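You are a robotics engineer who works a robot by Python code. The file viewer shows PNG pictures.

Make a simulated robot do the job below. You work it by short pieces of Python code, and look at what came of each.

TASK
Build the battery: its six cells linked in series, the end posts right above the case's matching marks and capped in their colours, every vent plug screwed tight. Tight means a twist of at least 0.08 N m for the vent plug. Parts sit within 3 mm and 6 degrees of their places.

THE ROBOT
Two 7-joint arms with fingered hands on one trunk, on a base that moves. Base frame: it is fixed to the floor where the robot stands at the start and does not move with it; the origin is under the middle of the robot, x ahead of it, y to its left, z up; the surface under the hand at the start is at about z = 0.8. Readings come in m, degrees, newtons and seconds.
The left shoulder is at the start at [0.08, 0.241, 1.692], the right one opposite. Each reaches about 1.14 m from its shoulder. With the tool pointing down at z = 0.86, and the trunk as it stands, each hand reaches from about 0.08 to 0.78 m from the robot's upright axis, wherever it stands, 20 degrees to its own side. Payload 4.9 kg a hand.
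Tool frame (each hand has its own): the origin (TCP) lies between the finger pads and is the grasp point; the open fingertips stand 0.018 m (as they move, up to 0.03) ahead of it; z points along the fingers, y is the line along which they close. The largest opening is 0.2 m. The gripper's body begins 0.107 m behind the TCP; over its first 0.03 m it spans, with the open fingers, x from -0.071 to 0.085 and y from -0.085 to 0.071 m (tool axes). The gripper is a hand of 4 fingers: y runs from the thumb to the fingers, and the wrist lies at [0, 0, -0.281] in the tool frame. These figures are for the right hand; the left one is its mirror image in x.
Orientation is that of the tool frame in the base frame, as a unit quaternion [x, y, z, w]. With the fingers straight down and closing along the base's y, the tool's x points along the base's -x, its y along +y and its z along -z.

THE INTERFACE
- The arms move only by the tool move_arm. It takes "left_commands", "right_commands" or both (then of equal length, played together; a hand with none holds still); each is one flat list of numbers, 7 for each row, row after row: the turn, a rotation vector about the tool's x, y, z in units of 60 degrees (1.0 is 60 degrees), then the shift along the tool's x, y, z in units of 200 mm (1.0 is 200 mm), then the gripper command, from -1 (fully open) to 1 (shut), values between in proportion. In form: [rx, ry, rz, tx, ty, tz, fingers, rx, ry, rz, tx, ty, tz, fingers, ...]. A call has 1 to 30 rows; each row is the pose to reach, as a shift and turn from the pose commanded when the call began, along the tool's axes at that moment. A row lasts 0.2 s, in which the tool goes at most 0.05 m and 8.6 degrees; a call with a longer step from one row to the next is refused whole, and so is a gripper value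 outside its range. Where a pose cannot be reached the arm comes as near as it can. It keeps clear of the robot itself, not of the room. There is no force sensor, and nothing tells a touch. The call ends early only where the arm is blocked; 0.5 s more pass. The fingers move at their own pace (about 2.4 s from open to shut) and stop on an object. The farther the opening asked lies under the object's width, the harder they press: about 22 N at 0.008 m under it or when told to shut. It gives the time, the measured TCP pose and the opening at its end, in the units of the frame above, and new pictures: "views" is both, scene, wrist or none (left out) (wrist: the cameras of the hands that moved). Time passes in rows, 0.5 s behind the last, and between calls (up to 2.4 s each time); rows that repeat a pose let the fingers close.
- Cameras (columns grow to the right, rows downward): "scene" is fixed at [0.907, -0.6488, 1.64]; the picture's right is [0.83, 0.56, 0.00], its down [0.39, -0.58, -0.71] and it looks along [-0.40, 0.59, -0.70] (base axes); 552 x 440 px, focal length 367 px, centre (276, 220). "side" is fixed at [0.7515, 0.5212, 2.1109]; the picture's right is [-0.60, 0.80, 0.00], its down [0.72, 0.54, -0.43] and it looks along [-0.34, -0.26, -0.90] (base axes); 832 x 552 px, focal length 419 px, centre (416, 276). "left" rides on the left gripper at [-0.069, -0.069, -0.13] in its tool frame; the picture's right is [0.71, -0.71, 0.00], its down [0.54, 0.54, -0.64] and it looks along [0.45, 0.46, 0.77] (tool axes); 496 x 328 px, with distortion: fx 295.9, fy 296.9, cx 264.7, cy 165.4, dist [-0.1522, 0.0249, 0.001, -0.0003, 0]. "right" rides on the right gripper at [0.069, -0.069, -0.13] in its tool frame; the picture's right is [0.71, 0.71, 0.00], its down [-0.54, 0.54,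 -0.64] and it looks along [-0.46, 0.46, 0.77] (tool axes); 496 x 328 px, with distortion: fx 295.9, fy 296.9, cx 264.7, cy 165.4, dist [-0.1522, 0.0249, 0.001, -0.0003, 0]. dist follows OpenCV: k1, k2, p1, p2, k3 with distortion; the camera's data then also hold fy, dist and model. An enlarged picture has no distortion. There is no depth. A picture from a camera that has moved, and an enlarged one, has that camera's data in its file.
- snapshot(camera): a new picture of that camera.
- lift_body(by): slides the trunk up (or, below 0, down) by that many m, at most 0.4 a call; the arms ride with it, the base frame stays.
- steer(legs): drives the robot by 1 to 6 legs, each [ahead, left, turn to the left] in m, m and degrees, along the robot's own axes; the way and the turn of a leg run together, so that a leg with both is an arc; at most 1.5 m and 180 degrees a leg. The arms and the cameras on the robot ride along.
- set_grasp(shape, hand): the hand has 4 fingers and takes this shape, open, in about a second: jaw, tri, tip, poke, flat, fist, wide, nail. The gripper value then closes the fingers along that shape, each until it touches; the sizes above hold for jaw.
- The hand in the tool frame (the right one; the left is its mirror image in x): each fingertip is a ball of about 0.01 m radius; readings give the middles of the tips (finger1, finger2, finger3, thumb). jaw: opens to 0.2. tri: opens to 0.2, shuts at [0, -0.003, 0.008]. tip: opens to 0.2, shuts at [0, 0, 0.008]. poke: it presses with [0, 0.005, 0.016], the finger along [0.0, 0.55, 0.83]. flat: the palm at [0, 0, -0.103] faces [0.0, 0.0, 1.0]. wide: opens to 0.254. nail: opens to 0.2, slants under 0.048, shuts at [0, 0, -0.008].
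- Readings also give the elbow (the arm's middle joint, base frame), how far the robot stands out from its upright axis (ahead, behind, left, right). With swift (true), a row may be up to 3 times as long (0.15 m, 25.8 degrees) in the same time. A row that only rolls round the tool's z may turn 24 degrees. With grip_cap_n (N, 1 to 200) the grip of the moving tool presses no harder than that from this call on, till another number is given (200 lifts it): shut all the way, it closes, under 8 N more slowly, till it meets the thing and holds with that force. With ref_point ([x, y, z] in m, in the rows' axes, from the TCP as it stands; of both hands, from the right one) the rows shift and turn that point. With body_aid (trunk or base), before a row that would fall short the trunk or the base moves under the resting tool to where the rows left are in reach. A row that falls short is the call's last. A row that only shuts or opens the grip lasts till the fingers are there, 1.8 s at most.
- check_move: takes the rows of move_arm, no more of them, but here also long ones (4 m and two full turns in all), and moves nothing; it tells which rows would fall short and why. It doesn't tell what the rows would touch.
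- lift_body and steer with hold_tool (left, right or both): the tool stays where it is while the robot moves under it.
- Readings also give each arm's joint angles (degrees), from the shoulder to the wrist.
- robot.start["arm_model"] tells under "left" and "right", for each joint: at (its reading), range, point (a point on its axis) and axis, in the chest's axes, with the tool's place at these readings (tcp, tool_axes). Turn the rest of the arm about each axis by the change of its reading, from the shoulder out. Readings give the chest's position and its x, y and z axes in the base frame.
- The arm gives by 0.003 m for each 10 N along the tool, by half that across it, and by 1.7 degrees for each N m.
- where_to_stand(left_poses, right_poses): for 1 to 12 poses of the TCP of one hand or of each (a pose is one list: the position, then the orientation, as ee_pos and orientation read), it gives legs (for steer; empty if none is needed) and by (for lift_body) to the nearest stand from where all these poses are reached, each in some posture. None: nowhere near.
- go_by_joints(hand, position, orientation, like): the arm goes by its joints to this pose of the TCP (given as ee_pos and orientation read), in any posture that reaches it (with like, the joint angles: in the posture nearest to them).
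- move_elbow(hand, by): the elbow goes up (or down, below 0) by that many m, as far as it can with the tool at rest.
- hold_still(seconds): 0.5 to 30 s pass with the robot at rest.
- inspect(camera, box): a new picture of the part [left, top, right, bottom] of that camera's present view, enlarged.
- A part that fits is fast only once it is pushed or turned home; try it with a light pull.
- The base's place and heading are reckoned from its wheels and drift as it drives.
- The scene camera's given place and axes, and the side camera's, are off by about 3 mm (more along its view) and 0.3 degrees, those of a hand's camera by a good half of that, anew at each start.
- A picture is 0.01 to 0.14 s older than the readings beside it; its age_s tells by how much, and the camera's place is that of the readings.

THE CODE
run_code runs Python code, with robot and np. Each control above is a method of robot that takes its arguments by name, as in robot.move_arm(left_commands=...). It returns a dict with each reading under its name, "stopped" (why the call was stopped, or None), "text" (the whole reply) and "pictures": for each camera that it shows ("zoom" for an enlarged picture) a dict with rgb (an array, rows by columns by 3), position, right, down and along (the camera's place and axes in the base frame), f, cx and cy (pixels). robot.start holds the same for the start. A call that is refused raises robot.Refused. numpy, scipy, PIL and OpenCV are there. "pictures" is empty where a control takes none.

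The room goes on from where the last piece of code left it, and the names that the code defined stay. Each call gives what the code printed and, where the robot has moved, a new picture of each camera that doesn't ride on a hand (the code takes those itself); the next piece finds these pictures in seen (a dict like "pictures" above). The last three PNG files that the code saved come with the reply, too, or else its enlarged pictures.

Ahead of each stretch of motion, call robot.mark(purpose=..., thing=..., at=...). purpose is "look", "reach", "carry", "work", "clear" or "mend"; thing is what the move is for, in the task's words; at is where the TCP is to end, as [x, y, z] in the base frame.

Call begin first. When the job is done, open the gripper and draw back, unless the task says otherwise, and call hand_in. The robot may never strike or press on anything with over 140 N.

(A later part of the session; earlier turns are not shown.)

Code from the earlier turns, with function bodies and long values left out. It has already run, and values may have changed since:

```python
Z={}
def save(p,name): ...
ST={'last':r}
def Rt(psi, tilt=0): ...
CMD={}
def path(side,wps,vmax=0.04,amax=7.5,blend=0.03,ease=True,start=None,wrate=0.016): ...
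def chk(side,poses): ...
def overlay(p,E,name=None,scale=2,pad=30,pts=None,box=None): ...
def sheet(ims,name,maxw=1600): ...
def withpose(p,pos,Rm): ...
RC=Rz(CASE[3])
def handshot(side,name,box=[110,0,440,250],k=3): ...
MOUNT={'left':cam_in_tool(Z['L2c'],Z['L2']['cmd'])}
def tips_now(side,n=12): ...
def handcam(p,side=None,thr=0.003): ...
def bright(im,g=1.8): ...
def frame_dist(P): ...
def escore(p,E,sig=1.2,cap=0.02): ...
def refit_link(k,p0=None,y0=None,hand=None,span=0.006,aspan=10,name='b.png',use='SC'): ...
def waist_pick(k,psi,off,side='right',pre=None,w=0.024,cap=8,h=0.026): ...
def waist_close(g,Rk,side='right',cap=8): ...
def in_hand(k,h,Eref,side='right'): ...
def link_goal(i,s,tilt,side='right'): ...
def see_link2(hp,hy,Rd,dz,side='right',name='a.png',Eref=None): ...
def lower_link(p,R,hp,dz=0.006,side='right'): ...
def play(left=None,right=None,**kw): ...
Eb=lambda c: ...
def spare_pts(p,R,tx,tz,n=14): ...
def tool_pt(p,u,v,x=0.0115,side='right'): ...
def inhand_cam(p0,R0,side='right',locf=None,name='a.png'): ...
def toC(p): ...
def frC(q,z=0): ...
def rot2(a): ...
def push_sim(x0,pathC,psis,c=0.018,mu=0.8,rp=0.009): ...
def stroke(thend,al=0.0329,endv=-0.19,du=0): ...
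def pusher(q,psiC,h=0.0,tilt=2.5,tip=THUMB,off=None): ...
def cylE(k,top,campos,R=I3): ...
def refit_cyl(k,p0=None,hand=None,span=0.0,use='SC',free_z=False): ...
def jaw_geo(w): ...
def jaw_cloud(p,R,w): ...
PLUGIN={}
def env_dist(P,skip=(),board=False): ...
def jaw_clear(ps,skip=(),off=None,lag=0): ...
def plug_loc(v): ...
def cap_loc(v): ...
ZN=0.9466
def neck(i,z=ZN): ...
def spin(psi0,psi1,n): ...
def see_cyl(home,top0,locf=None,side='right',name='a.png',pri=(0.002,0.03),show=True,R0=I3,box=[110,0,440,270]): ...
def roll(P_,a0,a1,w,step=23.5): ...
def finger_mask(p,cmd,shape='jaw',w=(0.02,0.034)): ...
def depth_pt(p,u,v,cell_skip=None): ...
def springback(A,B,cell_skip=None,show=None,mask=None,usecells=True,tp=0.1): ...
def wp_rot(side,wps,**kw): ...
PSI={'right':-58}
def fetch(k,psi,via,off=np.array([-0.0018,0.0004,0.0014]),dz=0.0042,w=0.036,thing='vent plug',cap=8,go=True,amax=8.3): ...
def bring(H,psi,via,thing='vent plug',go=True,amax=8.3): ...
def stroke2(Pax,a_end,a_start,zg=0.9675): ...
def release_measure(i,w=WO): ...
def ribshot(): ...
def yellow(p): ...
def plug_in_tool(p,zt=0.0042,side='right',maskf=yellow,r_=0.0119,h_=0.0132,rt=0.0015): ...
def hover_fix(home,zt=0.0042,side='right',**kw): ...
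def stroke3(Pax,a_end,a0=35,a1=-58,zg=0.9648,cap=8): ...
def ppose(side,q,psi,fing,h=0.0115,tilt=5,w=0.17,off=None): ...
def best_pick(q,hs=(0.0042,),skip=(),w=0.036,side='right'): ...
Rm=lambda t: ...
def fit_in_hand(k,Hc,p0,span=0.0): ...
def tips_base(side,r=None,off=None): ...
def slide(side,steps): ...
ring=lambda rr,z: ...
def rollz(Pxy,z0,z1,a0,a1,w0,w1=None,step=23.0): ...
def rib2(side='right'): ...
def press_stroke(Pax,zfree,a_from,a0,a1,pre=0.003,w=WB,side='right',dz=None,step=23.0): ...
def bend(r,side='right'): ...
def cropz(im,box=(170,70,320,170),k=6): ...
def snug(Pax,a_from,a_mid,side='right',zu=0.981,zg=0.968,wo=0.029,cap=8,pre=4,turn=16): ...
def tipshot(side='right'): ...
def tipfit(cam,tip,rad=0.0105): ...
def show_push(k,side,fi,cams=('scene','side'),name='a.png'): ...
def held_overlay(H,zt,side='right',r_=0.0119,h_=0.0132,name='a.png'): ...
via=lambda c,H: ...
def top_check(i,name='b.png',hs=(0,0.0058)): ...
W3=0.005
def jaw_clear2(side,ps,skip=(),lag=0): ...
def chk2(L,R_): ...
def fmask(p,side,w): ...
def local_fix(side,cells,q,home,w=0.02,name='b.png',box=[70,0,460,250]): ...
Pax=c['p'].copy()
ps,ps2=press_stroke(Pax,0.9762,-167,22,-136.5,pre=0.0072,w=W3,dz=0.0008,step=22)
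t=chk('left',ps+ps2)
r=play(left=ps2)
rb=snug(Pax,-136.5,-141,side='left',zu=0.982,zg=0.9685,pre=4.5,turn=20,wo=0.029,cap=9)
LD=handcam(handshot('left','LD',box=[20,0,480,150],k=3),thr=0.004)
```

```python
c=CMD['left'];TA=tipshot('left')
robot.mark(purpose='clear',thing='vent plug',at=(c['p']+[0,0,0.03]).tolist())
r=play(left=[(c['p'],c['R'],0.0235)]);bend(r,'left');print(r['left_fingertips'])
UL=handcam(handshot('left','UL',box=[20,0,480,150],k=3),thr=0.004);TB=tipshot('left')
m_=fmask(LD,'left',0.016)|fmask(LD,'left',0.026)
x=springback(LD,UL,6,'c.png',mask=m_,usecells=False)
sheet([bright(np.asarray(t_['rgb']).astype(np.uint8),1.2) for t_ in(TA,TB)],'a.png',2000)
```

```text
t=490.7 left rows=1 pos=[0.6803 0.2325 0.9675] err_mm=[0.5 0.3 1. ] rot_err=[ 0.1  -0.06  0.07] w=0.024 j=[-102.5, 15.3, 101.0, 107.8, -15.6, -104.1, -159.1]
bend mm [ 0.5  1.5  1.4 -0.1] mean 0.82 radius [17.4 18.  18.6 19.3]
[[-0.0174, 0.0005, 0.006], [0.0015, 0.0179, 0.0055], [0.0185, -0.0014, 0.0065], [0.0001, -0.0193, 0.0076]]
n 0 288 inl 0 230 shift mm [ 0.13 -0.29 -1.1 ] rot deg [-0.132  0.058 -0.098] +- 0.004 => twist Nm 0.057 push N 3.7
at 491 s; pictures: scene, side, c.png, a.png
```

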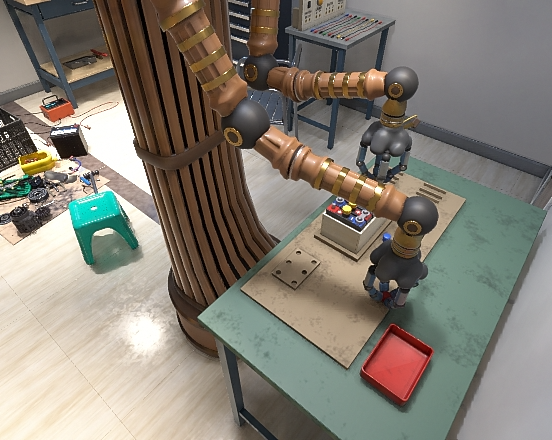

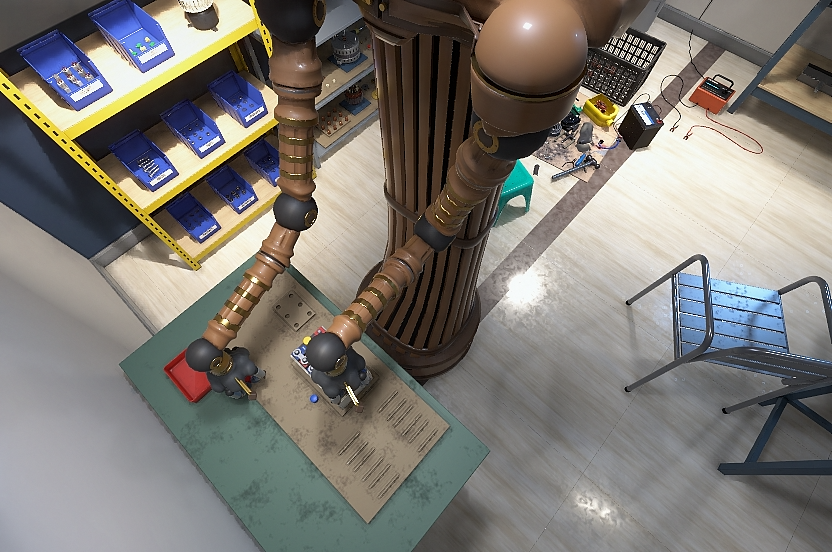

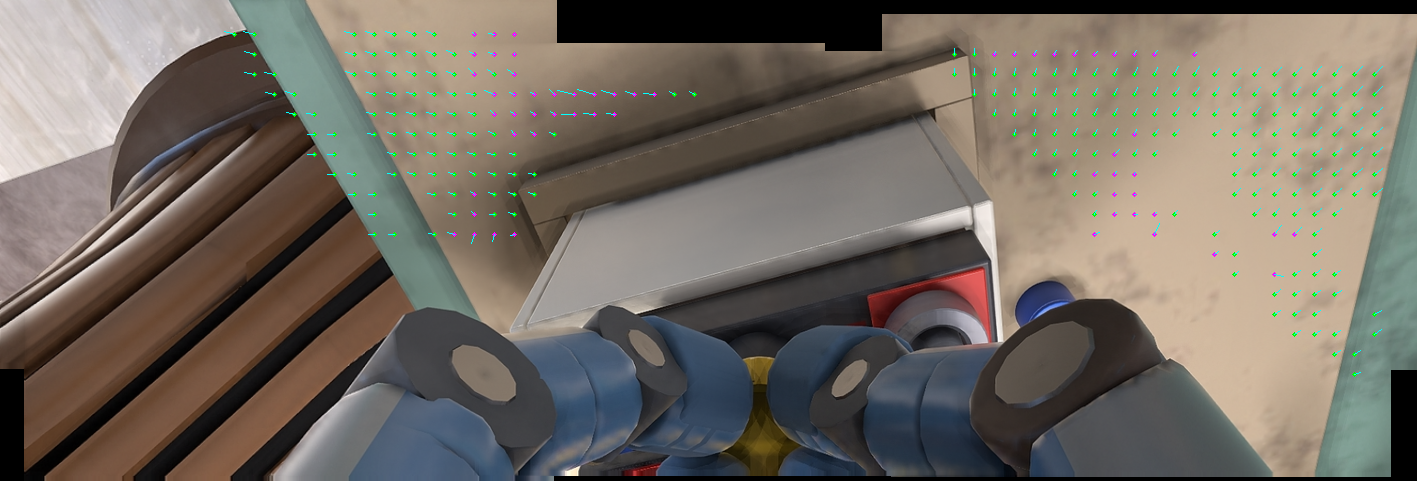

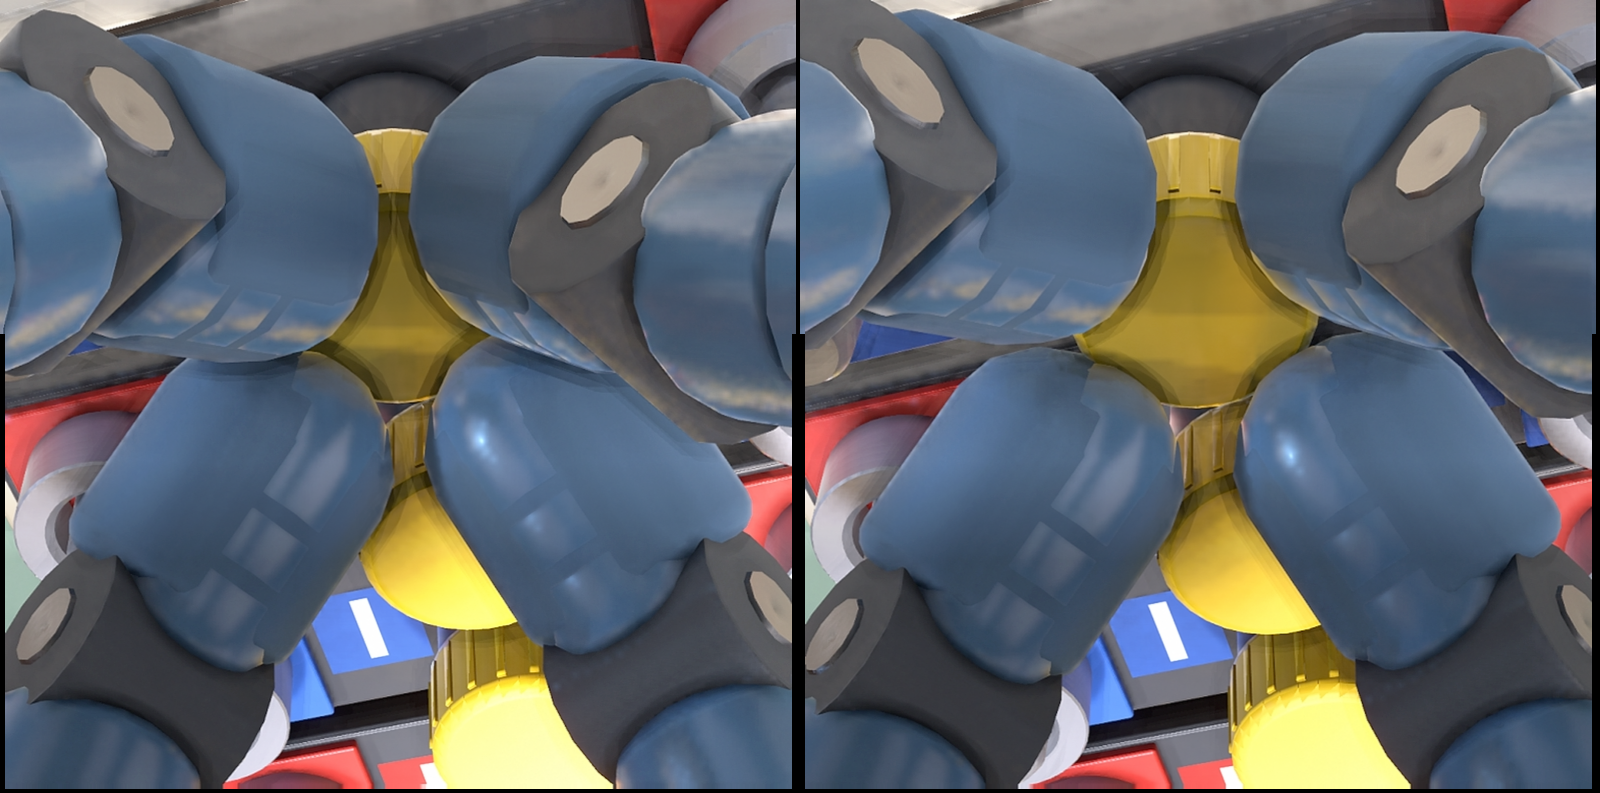

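```python
print(tips_now('left'))
P=lambda z:np.r_[Pax[:2],z]
ps=[(P(0.973),Rt(-156.5),0.0235),(P(0.977),Rt(-148),0.027),(P(0.976),Rt(-140),0.030),(P(0.970),Rt(-139),0.030),(P(0.9645),Rt(-139),0.030),(P(0.9635),Rt(-139),0.030),(P(0.9635),Rt(-139),0.0)]
robot.mark(purpose='work',thing='vent plug',at=P(0.9635).tolist())
r=play(left=ps,grip_cap_n=14);bend(r,'left');rb=[rib2('left')];print(r['left_fingertips'])
r=play(left=[(P(0.963),Rt(a),0.0) for a in(-145,-151.5,-154)]);bend(r,'left');rb.append(rib2('left'));PSI['left']=-154;print(r['left_fingertips'])
sheet(rb+[cropz(x,box=(170,110,330,240),k=3) for x in rb],'a.png',1010)
LD=handcam(handshot('left','LD',box=[20,0,480,150],k=3),thr=0.004)
```

```text
[[-0.0181  0.0011  0.0056]
 [ 0.0018  0.0181  0.0056]
 [ 0.0188 -0.001   0.0066]
 [-0.0002 -0.0189  0.0066]]
t=493.9 left rows=7 pos=[0.6795 0.232  0.9639] err_mm=[-0.3 -0.2  0.4] rot_err=[-0.06  0.15  0.23] w=0.0204 j=[-99.7, 20.4, 102.7, 107.5, -20.3, -101.9, -146.8]
bend mm [-0.4  0.  -0.9  0.5] mean -0.2 radius [19.5 18.8 19.6 19.2]
[[-0.0195, -0.0004, 0.0082], [0.0, 0.0188, 0.008], [0.0196, 0.0009, 0.0079], [-0.0005, -0.0192, 0.0085]]
t=495.0 left rows=3 pos=[0.6795 0.2324 0.9635] err_mm=[-0.3  0.2  0.5] rot_err=[ 0.1  -0.06  0.15] w=0.0204 j=[-102.7, 16.3, 102.1, 107.5, -16.5, -103.1, -157.5]
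bend mm [1.9 2.2 2.3 0.5] mean 1.72 radius [18.3 19.  20.3 19.2]
[[-0.0182, 0.0019, 0.0073], [0.0022, 0.0189, 0.0075], [0.0202, -0.0023, 0.008], [-0.0005, -0.0192, 0.0085]]
at 495 s; pictures: scene, side, a.png
```

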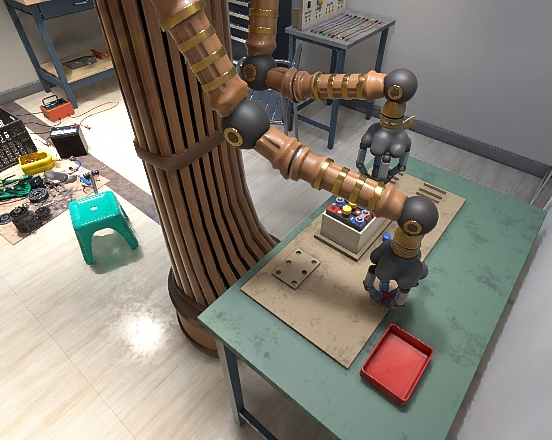

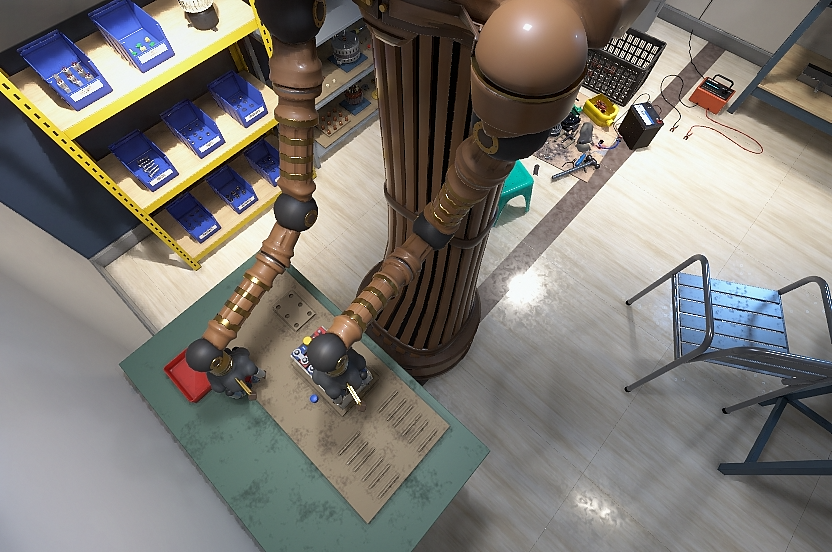

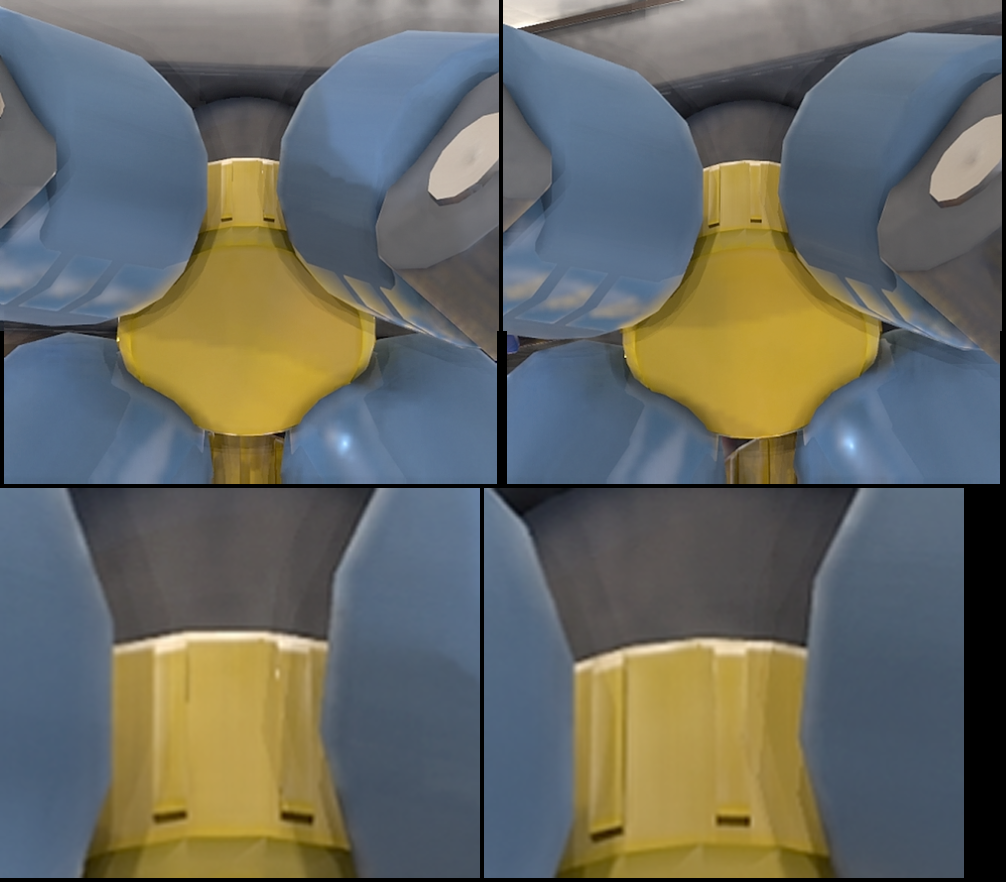

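```python
c=CMD['left'];TA=tipshot('left')
r=play(left=[(c['p'],c['R'],0.0265)]);bend(r,'left');print(r['left_fingertips'])
UL=handcam(handshot('left','UL',box=[20,0,480,150],k=3),thr=0.004);TB=tipshot('left')
m_=fmask(LD,'left',0.018)|fmask(LD,'left',0.028)
x=springback(LD,UL,6,'c.png',mask=m_,usecells=False)
print(tips_now('left'))
sheet([bright(np.asarray(t_['rgb']).astype(np.uint8),1.2) for t_ in(TA,TB)],'a.png',2000)
for k_,v_ in Z.items():
    rd=v_.get('read') if isinstance(v_,dict) else None
    if rd and 275<rd['t']<368:print(k_,rd['t'],rd['right_fingertips'])
```

```text
t=496.2 left rows=1 pos=[0.68   0.2316 0.9638] err_mm=[ 0.2 -0.6  0.8] rot_err=[ 0.19 -0.12 -0.01] w=0.0256 j=[-102.5, 16.3, 101.9, 107.4, -16.4, -103.2, -157.6]
bend mm [2.7 2.3 2.3 0.8] mean 2.02 radius [20.8 22.3 22.2 22.9]
[[-0.0206, 0.0027, 0.0071], [0.0023, 0.0222, 0.0069], [0.0221, -0.0023, 0.0076], [-0.0008, -0.0229, 0.008]]
n 0 276 inl 0 208 shift mm [ 0.3  -0.88  0.32] rot deg [-0.016  0.001 -0.192] +- 0.005 => twist Nm 0.113 push N -1.1
[[-0.0211  0.002   0.0067]
 [ 0.0018  0.0221  0.0067]
 [ 0.0219 -0.0018  0.0067]
 [-0.0001 -0.0219  0.0077]]
rib0 284.6 [[0.0192, 0.0002, 0.0088], [-0.0008, 0.0188, 0.0079], [-0.0196, 0.0001, 0.009], [0.0005, -0.0202, 0.0083]]
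Sv 367.7 [[0.0257, -0.0004, 0.0077], [-0.0002, 0.0255, 0.0086], [-0.0256, 0.0009, 0.0077], [-0.0003, -0.0263, 0.0072]]
at 496 s; pictures: scene, side, c.png, a.png
```

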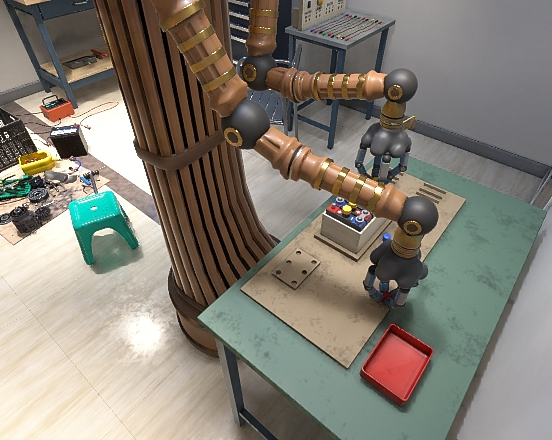

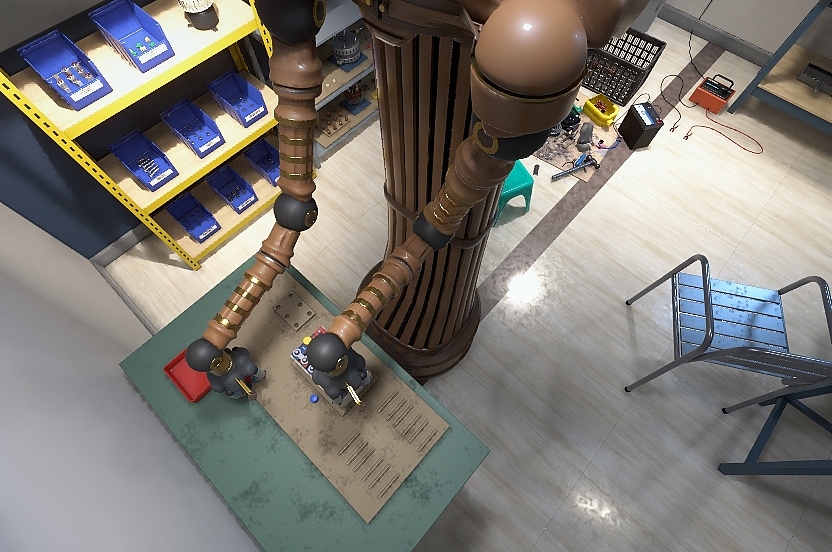

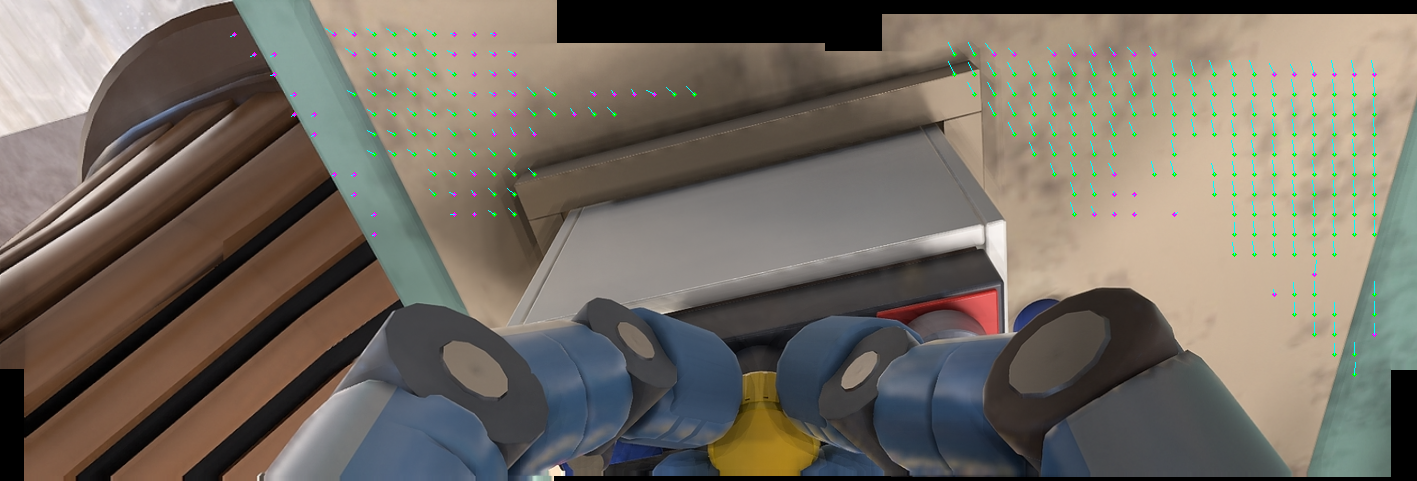

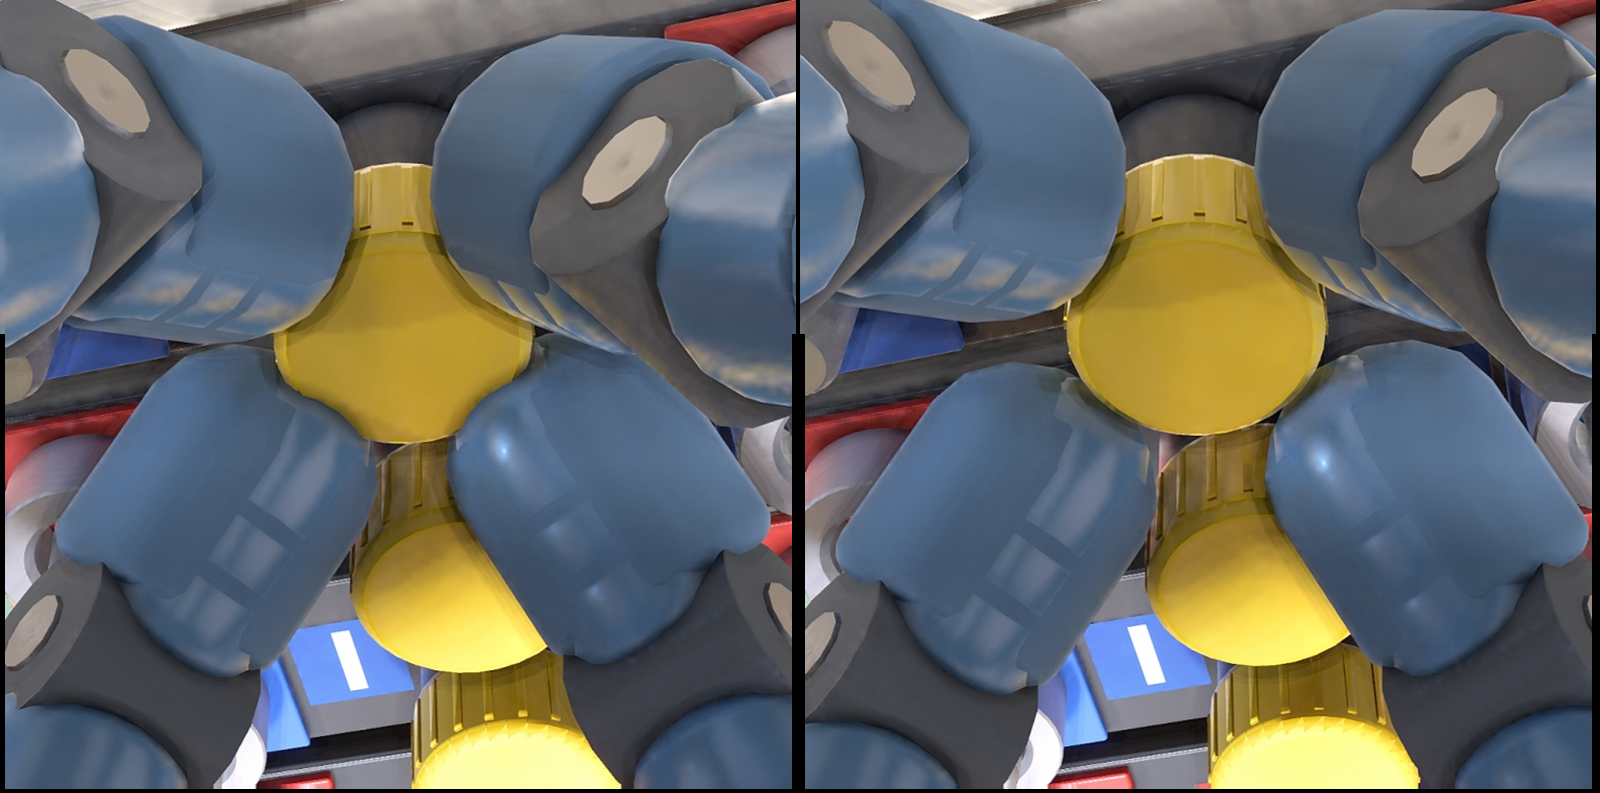

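```python
def ratchet(side,Pax,zg,a0,turn=20,cap=22,pre_rows=()):
    P=lambda z:np.r_[Pax[:2],z]
    r=play(**{side:list(pre_rows)+[(P(zg),Rt(a0),0.0)]},grip_cap_n=cap);bend(r,side);rb=[rib2(side)];print(r[side+'_fingertips'])
    A0=handcam(handshot(side,'A0',box=[20,0,480,150],k=3),thr=0.004)
    r=play(**{side:[(P(zg-0.0004),Rt(a0-turn*f),0.0) for f in(0.35,0.8,1)]});bend(r,side);rb.append(rib2(side));PSI[side]=a0-turn;print(r[side+'_fingertips'])
    sheet(rb+[cropz(x,box=(170,110,330,240),k=3) for x in rb],'a.png',1010)
    return handcam(handshot(side,'LD',box=[20,0,480,150],k=3),thr=0.004)
robot.mark(purpose='work',thing='vent plug',at=P(0.9632).tolist())
LD=ratchet('left',Pax,0.9632,-138.5,turn=20,pre_rows=[(P(0.9632),Rt(-147),0.030),(P(0.9632),Rt(-138.5),0.030)])
```

```text
t=498.3 left rows=3 pos=[0.6793 0.2316 0.9636] err_mm=[-0.5 -0.6  0.4] rot_err=[-0.16  0.2  -0.27] w=0.0188 j=[-99.7, 20.3, 102.7, 107.5, -20.1, -102.0, -146.7]
bend mm [-0.6  0.4  0.6 -0.5] mean -0.02 radius [17.9 18.4 19.  19.2]
[[-0.0179, -0.0006, 0.0083], [0.0004, 0.0184, 0.0078], [0.019, -0.0006, 0.0085], [0.0005, -0.0192, 0.0076]]
t=499.4 left rows=3 pos=[0.6794 0.2331 0.9626] err_mm=[-0.4  0.9 -0.2] rot_err=[-0.1  -0.35  0.52] w=0.0192 j=[-104.1, 15.2, 102.6, 107.6, -15.1, -103.3, -160.5]
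bend mm [ 3.7  5.4  3.5 -0.2] mean 3.1 radius [16.4 18.8 19.3 17.7]
[[-0.016, 0.0037, 0.0074], [0.0054, 0.018, 0.0067], [0.019, -0.0035, 0.0082], [0.0002, -0.0177, 0.0082]]
at 499 s; pictures: scene, side, a.png
```

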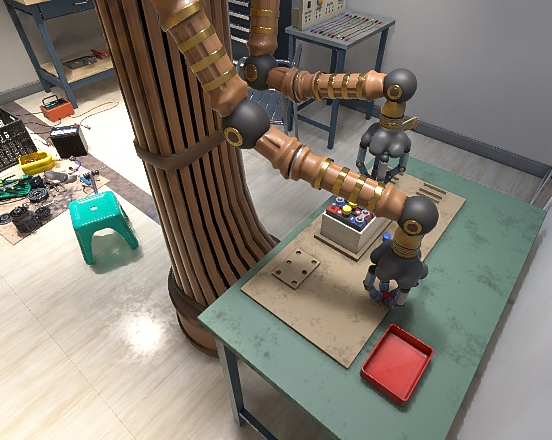

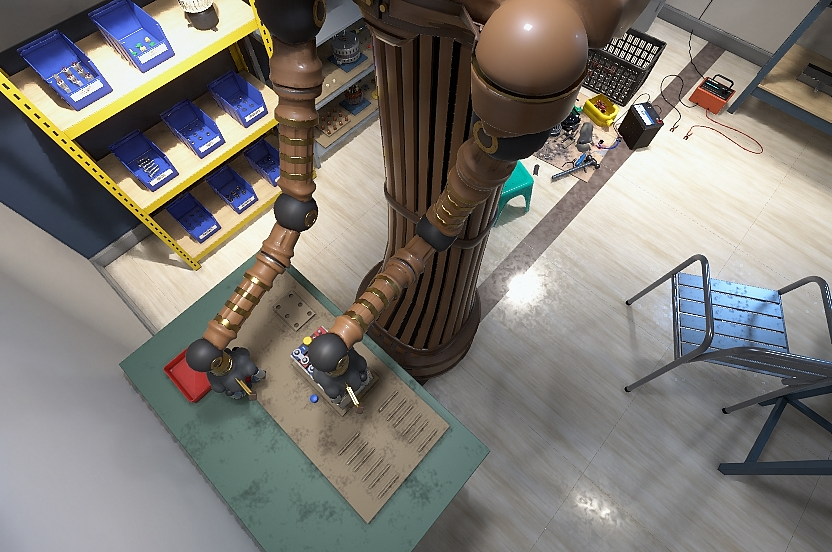

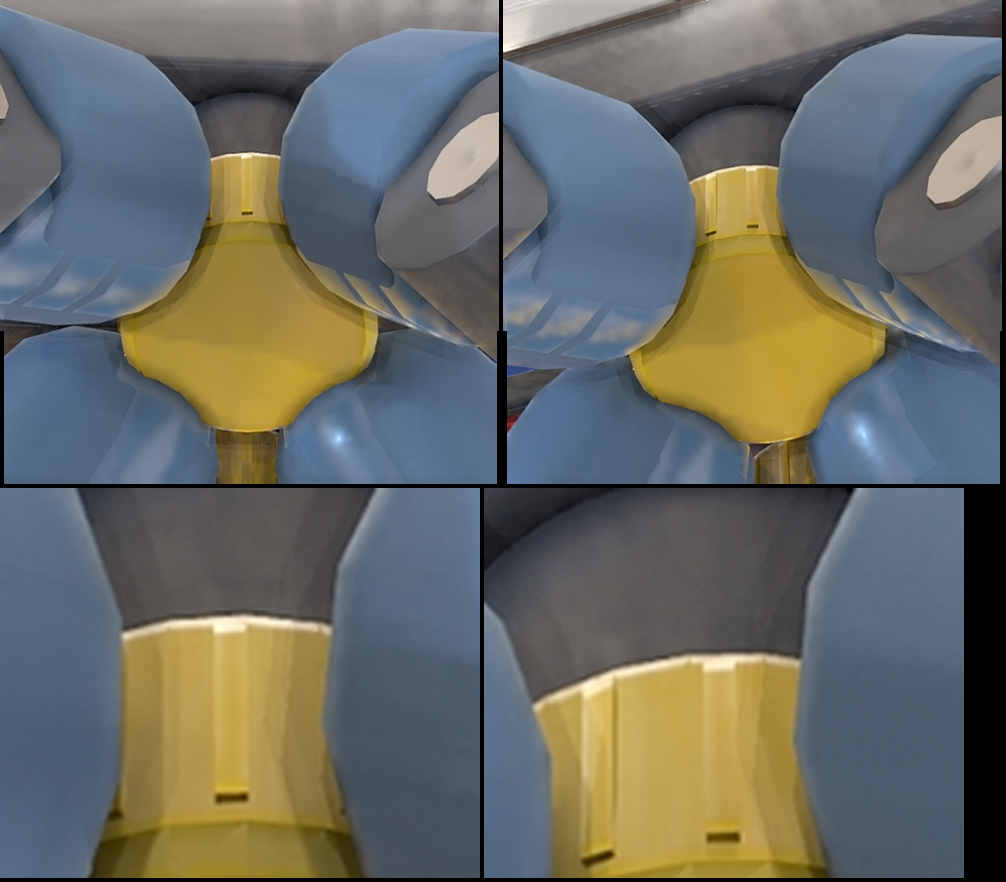

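```python
def release2(side,i,LD,w=0.027):
    c=CMD[side];robot.mark(purpose='clear',thing='vent plug',at=(c['p']+[0,0,0.03]).tolist())
    r=play(**{side:[(c['p'],c['R'],w)]});bend(r,side)
    UL=handcam(handshot(side,'UL',box=[20,0,480,150],k=3),thr=0.004)
    m_=fmask(LD,side,0.018)|fmask(LD,side,0.028)
    PLUGIN[i]=ZN+0.0132
    try:return springback(LD,UL,i,'c.png',mask=m_,usecells=False)
    except Exception as e:print('no fit',e)
x=release2('left',6,LD)
c=CMD['left'];offL=neck(6)[:2]-Pax[:2];print('offset at neck 6',offL)
def hop(side,i,off,psi,zh=0.986,w=0.030):
    c=CMD[side];Ht=np.r_[neck(i)[:2]-off,zh];a=PSI[side]
    ps=[(c['p']+[0,0,0.006],Rt(a+(psi-a)*0.3),w),(c['p']+[0,0,0.018],Rt(a+(psi-a)*0.6),w)]
    ps+=path(side,[(np.r_[c['p'][:2]*0.85+Ht[:2]*0.15,zh+0.003],Rt(psi),w),(Ht,Rt(psi),w)],start=dict(p=ps[-1][0],R=ps[-1][1],w=w),vmax=0.025,blend=0.012)
    return ps,Ht
ps,Ht=hop('left',4,offL,-139);print(len(ps),jaw_clear2('left',ps),chk('left',ps).split('\n')[0])
```

```text
t=500.3 left rows=1 pos=[0.6802 0.2313 0.9632] err_mm=[ 0.4 -0.9  0.4] rot_err=[-0.06 -0.09  0.1 ] w=0.0274 j=[-104.0, 15.0, 102.3, 107.5, -15.0, -103.5, -160.6]
bend mm [5.4 4.8 3.7 0.4] mean 3.58 radius [21.9 21.  23.  21.8]
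n 0 257 inl 0 158 shift mm [ 0.06 -1.54  0.44] rot deg [ 0.033  0.094 -0.379] +- 0.006 => twist Nm 0.223 push N -1.5
offset at neck 6 [-0.0024  0.0001]
7 [-4  6  9 12 12 11 12] every row is in reach
at 500 s; pictures: scene, side, c.png
```

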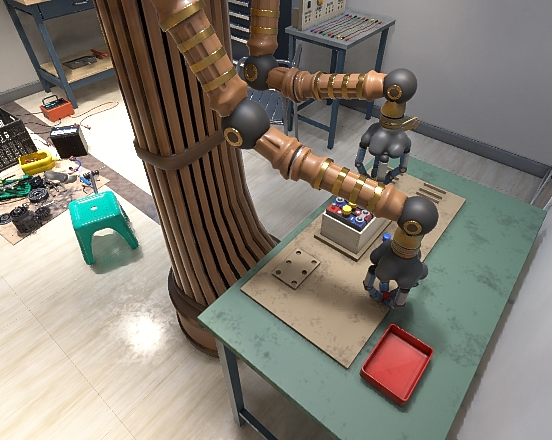

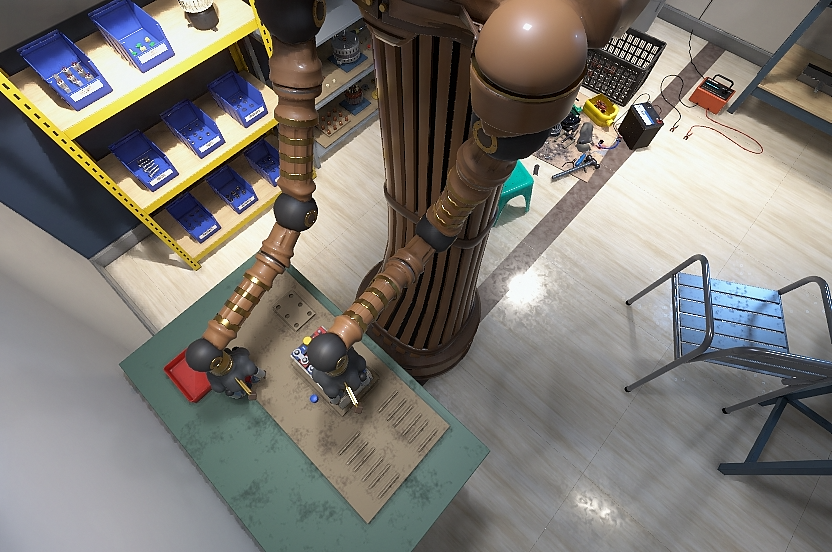

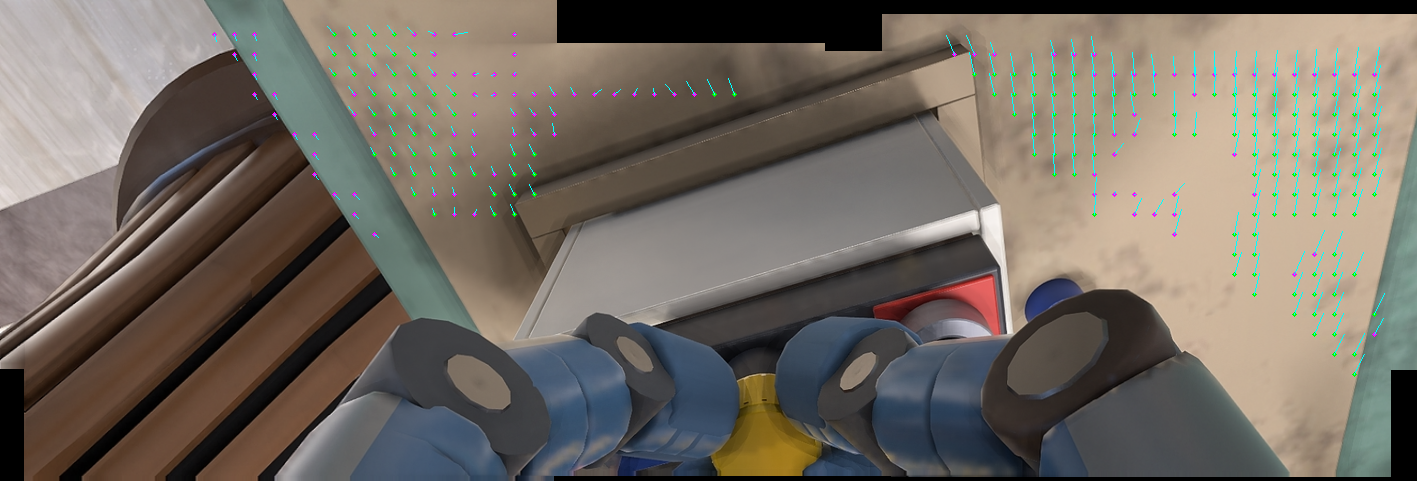

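```python
def hop(side,i,off,psi,zh=0.985,w=0.031):
    c=CMD[side];Ht=np.r_[neck(i)[:2]-off,zh];a=PSI[side]
    ps=[(c['p']+[0,0,0.007],Rt(a+(psi-a)*0.35),c['w']),(c['p']+[0,0,0.019],Rt(a+(psi-a)*0.7),w)]
    ps+=path(side,[(np.r_[c['p'][:2]*0.7+Ht[:2]*0.3,zh+0.003],Rt(psi),w),(Ht,Rt(psi),w)],start=dict(p=ps[-1][0],R=ps[-1][1],w=w),vmax=0.025,blend=0.010)
    return ps,Ht
def hover_plug(side,i,zoff=0.0006):
    H=handshot(side,'Hh',box=[200,60,330,190],k=5);c=CMD[side];a,b=MOUNT[side]
    cam=withpose(H,c['p']+[0,0,zoff]+c['R'].apply(a),(c['R']*b).as_matrix())
    p,E=fit_in_hand('P1',cam,np.r_[c['p'][:2],ZN+0.0132],0.003)
    print('plug - tcp (case mm)',np.round(RC.inv().apply(p-c['p'])[:2]*1000,1));sheet([bright(overlay(cam,E,scale=1.2,pad=200),1.2)],'a.png');return p
ps,Ht=hop('left',5,offL,-139.5);print(len(ps),jaw_clear2('left',ps),chk('left',ps).split('\n')[0])
robot.mark(purpose='reach',thing='vent plug',at=Ht.tolist())
r=play(left=ps);PSI['left']=-139.5;bend(r,'left');print(tips_now('left'))
p=hover_plug('left',5)
```

```text
5 [-3  8 10 11 10] every row is in reach
t=501.9 left rows=5 pos=[0.6747 0.1995 0.984 ] err_mm=[-1.2 -0.5 -1. ] rot_err=[-0.26  0.25 -0.3 ] w=0.0299 j=[-100.0, 21.8, 99.2, 109.1, -22.1, -104.3, -145.3]
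bend mm [-0.3  0.7  1.3  0.7] mean 0.6 radius [25.  25.9 25.7 25.2]
[[-0.0251 -0.0001  0.0077]
 [ 0.0008  0.025   0.0077]
 [ 0.0248 -0.0009  0.0077]
 [-0.0001 -0.0249  0.0077]]
P1 [0.677  0.2    0.9598] inl 0.31 case [0.0032 0.0495]
plug - tcp (case mm) [1.1 0.1]
at 502 s; pictures: scene, side, a.png
```

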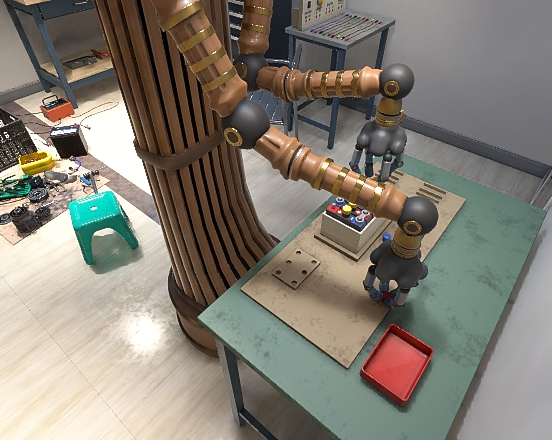

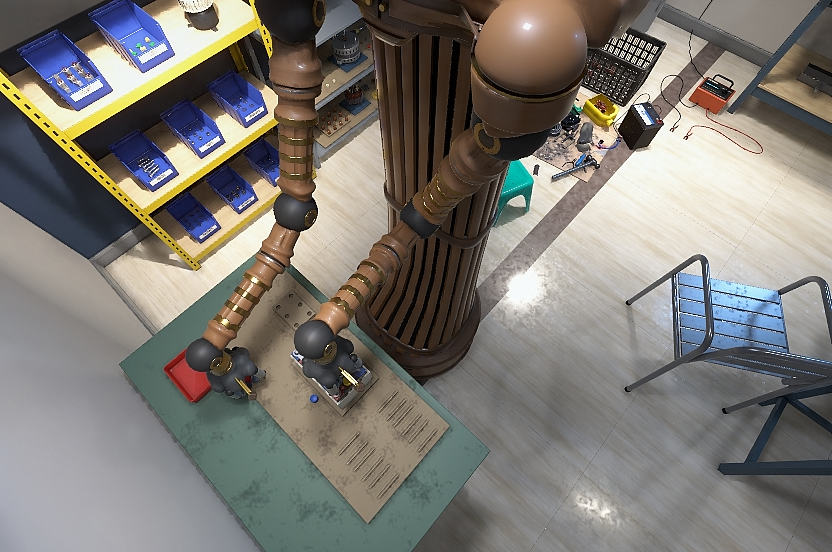

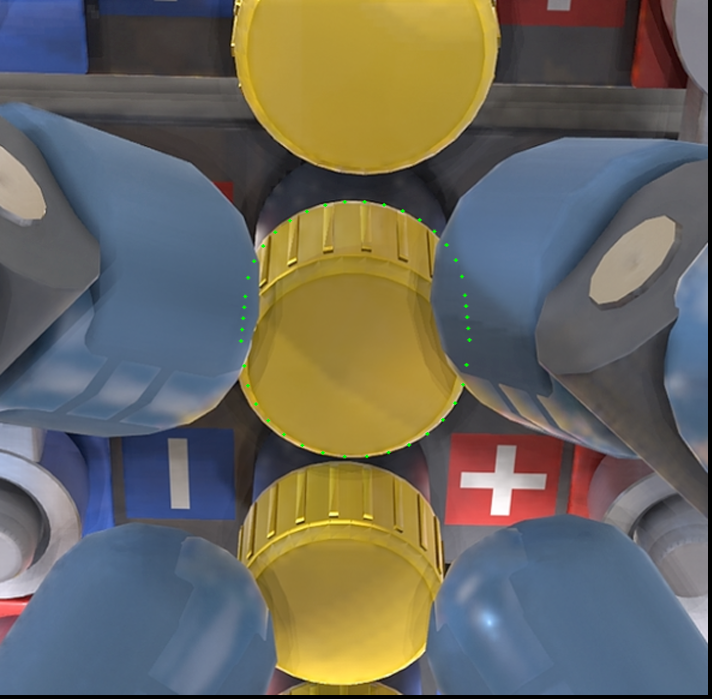

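```python
def down_ratchet(side,i,du,dv,a0=-139.5,zg=0.9634,w=0.030):
    c=CMD[side];Pax=c['p']+RC.apply([du,dv,0]);P=lambda z:np.r_[Pax[:2],z]
    robot.mark(purpose='work',thing='vent plug',at=P(zg).tolist())
    LD=ratchet(side,Pax,zg,a0,turn=19,pre_rows=[(P(0.977),Rt(a0),c['w']),(P(0.969),Rt(a0),c['w']),(P(0.9645),Rt(a0),c['w']),(P(zg),Rt(a0),c['w'])])
    return LD,Pax
LD,Pax=down_ratchet('left',5,0.0008,0.0)
```

```text
t=504.2 left rows=5 pos=[0.676  0.2006 0.9643] err_mm=[-0.7  0.7  0.9] rot_err=[-0.11  0.3  -0.15] w=0.0188 j=[-100.9, 21.3, 100.7, 106.5, -21.3, -101.6, -144.6]
bend mm [1.  0.7 0.  0.5] mean 0.55 radius [18.6 19.8 18.5 18.3]
[[-0.0186, 0.001, 0.008], [0.0007, 0.0198, 0.007], [0.0185, 0.0, 0.0088], [-0.0005, -0.0183, 0.0079]]
t=505.3 left rows=3 pos=[0.6759 0.2007 0.9637] err_mm=[-0.8  0.8  0.7] rot_err=[-0.06 -0.09  0.26] w=0.0189 j=[-103.9, 16.0, 99.1, 106.6, -16.2, -103.3, -157.4]
bend mm [4.4 4.3 2.9 0.5] mean 3.02 radius [18.5 19.9 19.8 18.3]
[[-0.018, 0.0044, 0.0069], [0.0043, 0.0194, 0.0076], [0.0196, -0.0029, 0.008], [-0.0005, -0.0183, 0.0079]]
at 505 s; pictures: scene, side, a.png
```

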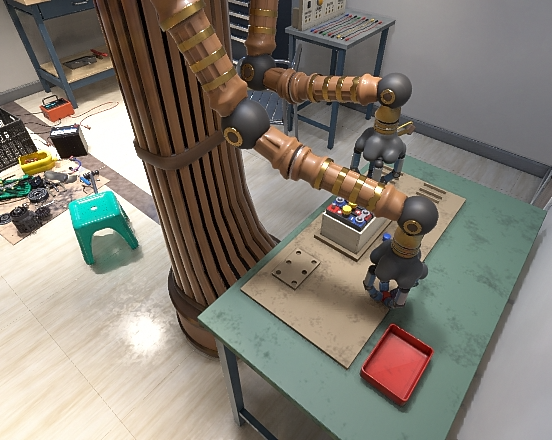

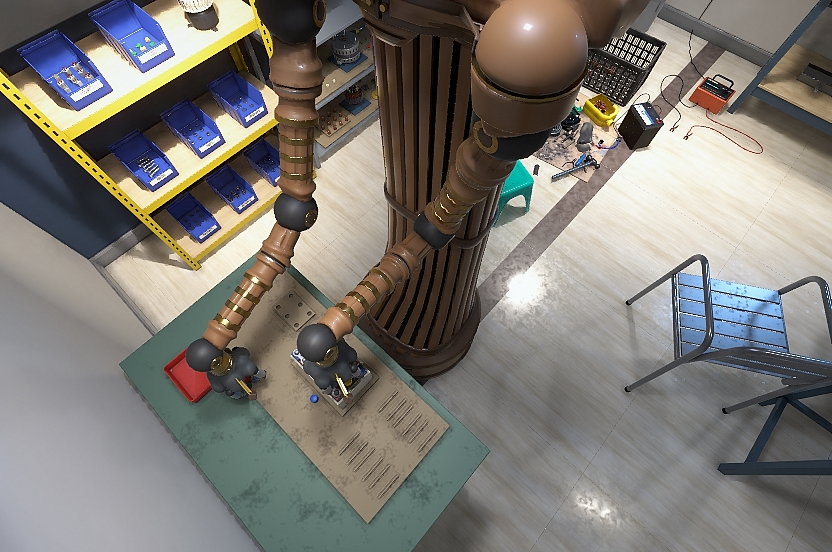

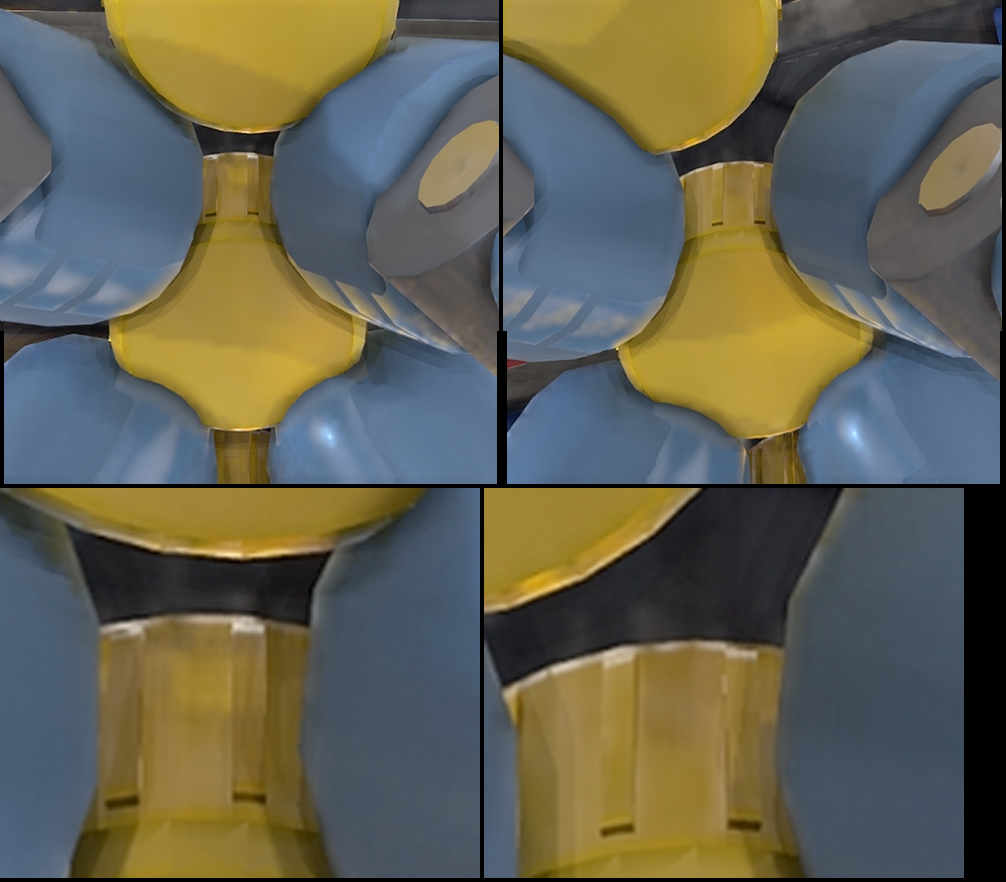

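```python
x=release2('left',5,LD)
offL=neck(5)[:2]-Pax[:2]+RC.apply([0.0005,0,0])[:2];print(offL)
ps,Ht=hop('left',4,offL,-139.5);t=chk('left',ps);print(len(ps),jaw_clear2('left',ps),t.split('\n')[0]);assert t.startswith('every')
robot.mark(purpose='reach',thing='vent plug',at=Ht.tolist())
r=play(left=ps);PSI['left']=-139.5;bend(r,'left')
p=hover_plug('left',4)
```

```text
t=506.6 left rows=1 pos=[0.6767 0.2006 0.9628] err_mm=[ 0.   0.7 -0.2] rot_err=[-0.06 -0.09  0.1 ] w=0.0273 j=[-103.8, 16.0, 98.9, 106.6, -16.1, -103.3, -157.6]
bend mm [ 5.   4.8  2.6 -0.2] mean 3.05 radius [22.7 22.3 22.3 21.9]
n 0 161 inl 0 118 shift mm [ 0.64 -1.27  0.4 ] rot deg [-0.011  0.008 -0.26 ] +- 0.007 => twist Nm 0.153 push N -1.3
[-0.0027  0.0001]
5 [-2  8 10 11 11] every row is in reach
t=508.8 left rows=5 pos=[0.6739 0.1685 0.9853] err_mm=[1.5 1.  0.3] rot_err=[ 0.1   0.21 -0.19] w=0.0296 j=[-100.7, 23.6, 97.3, 107.8, -24.2, -103.4, -142.7]
bend mm [ 1.3  0.7  0.4 -0.2] mean 0.55 radius [25.8 24.6 25.  24.8]
P1 [0.6721 0.1669 0.9598] inl 0.38 case [0.0018 0.016 ]
plug - tcp (case mm) [-0.2 -0.6]
at 509 s; pictures: scene, side, c.png, a.png
```

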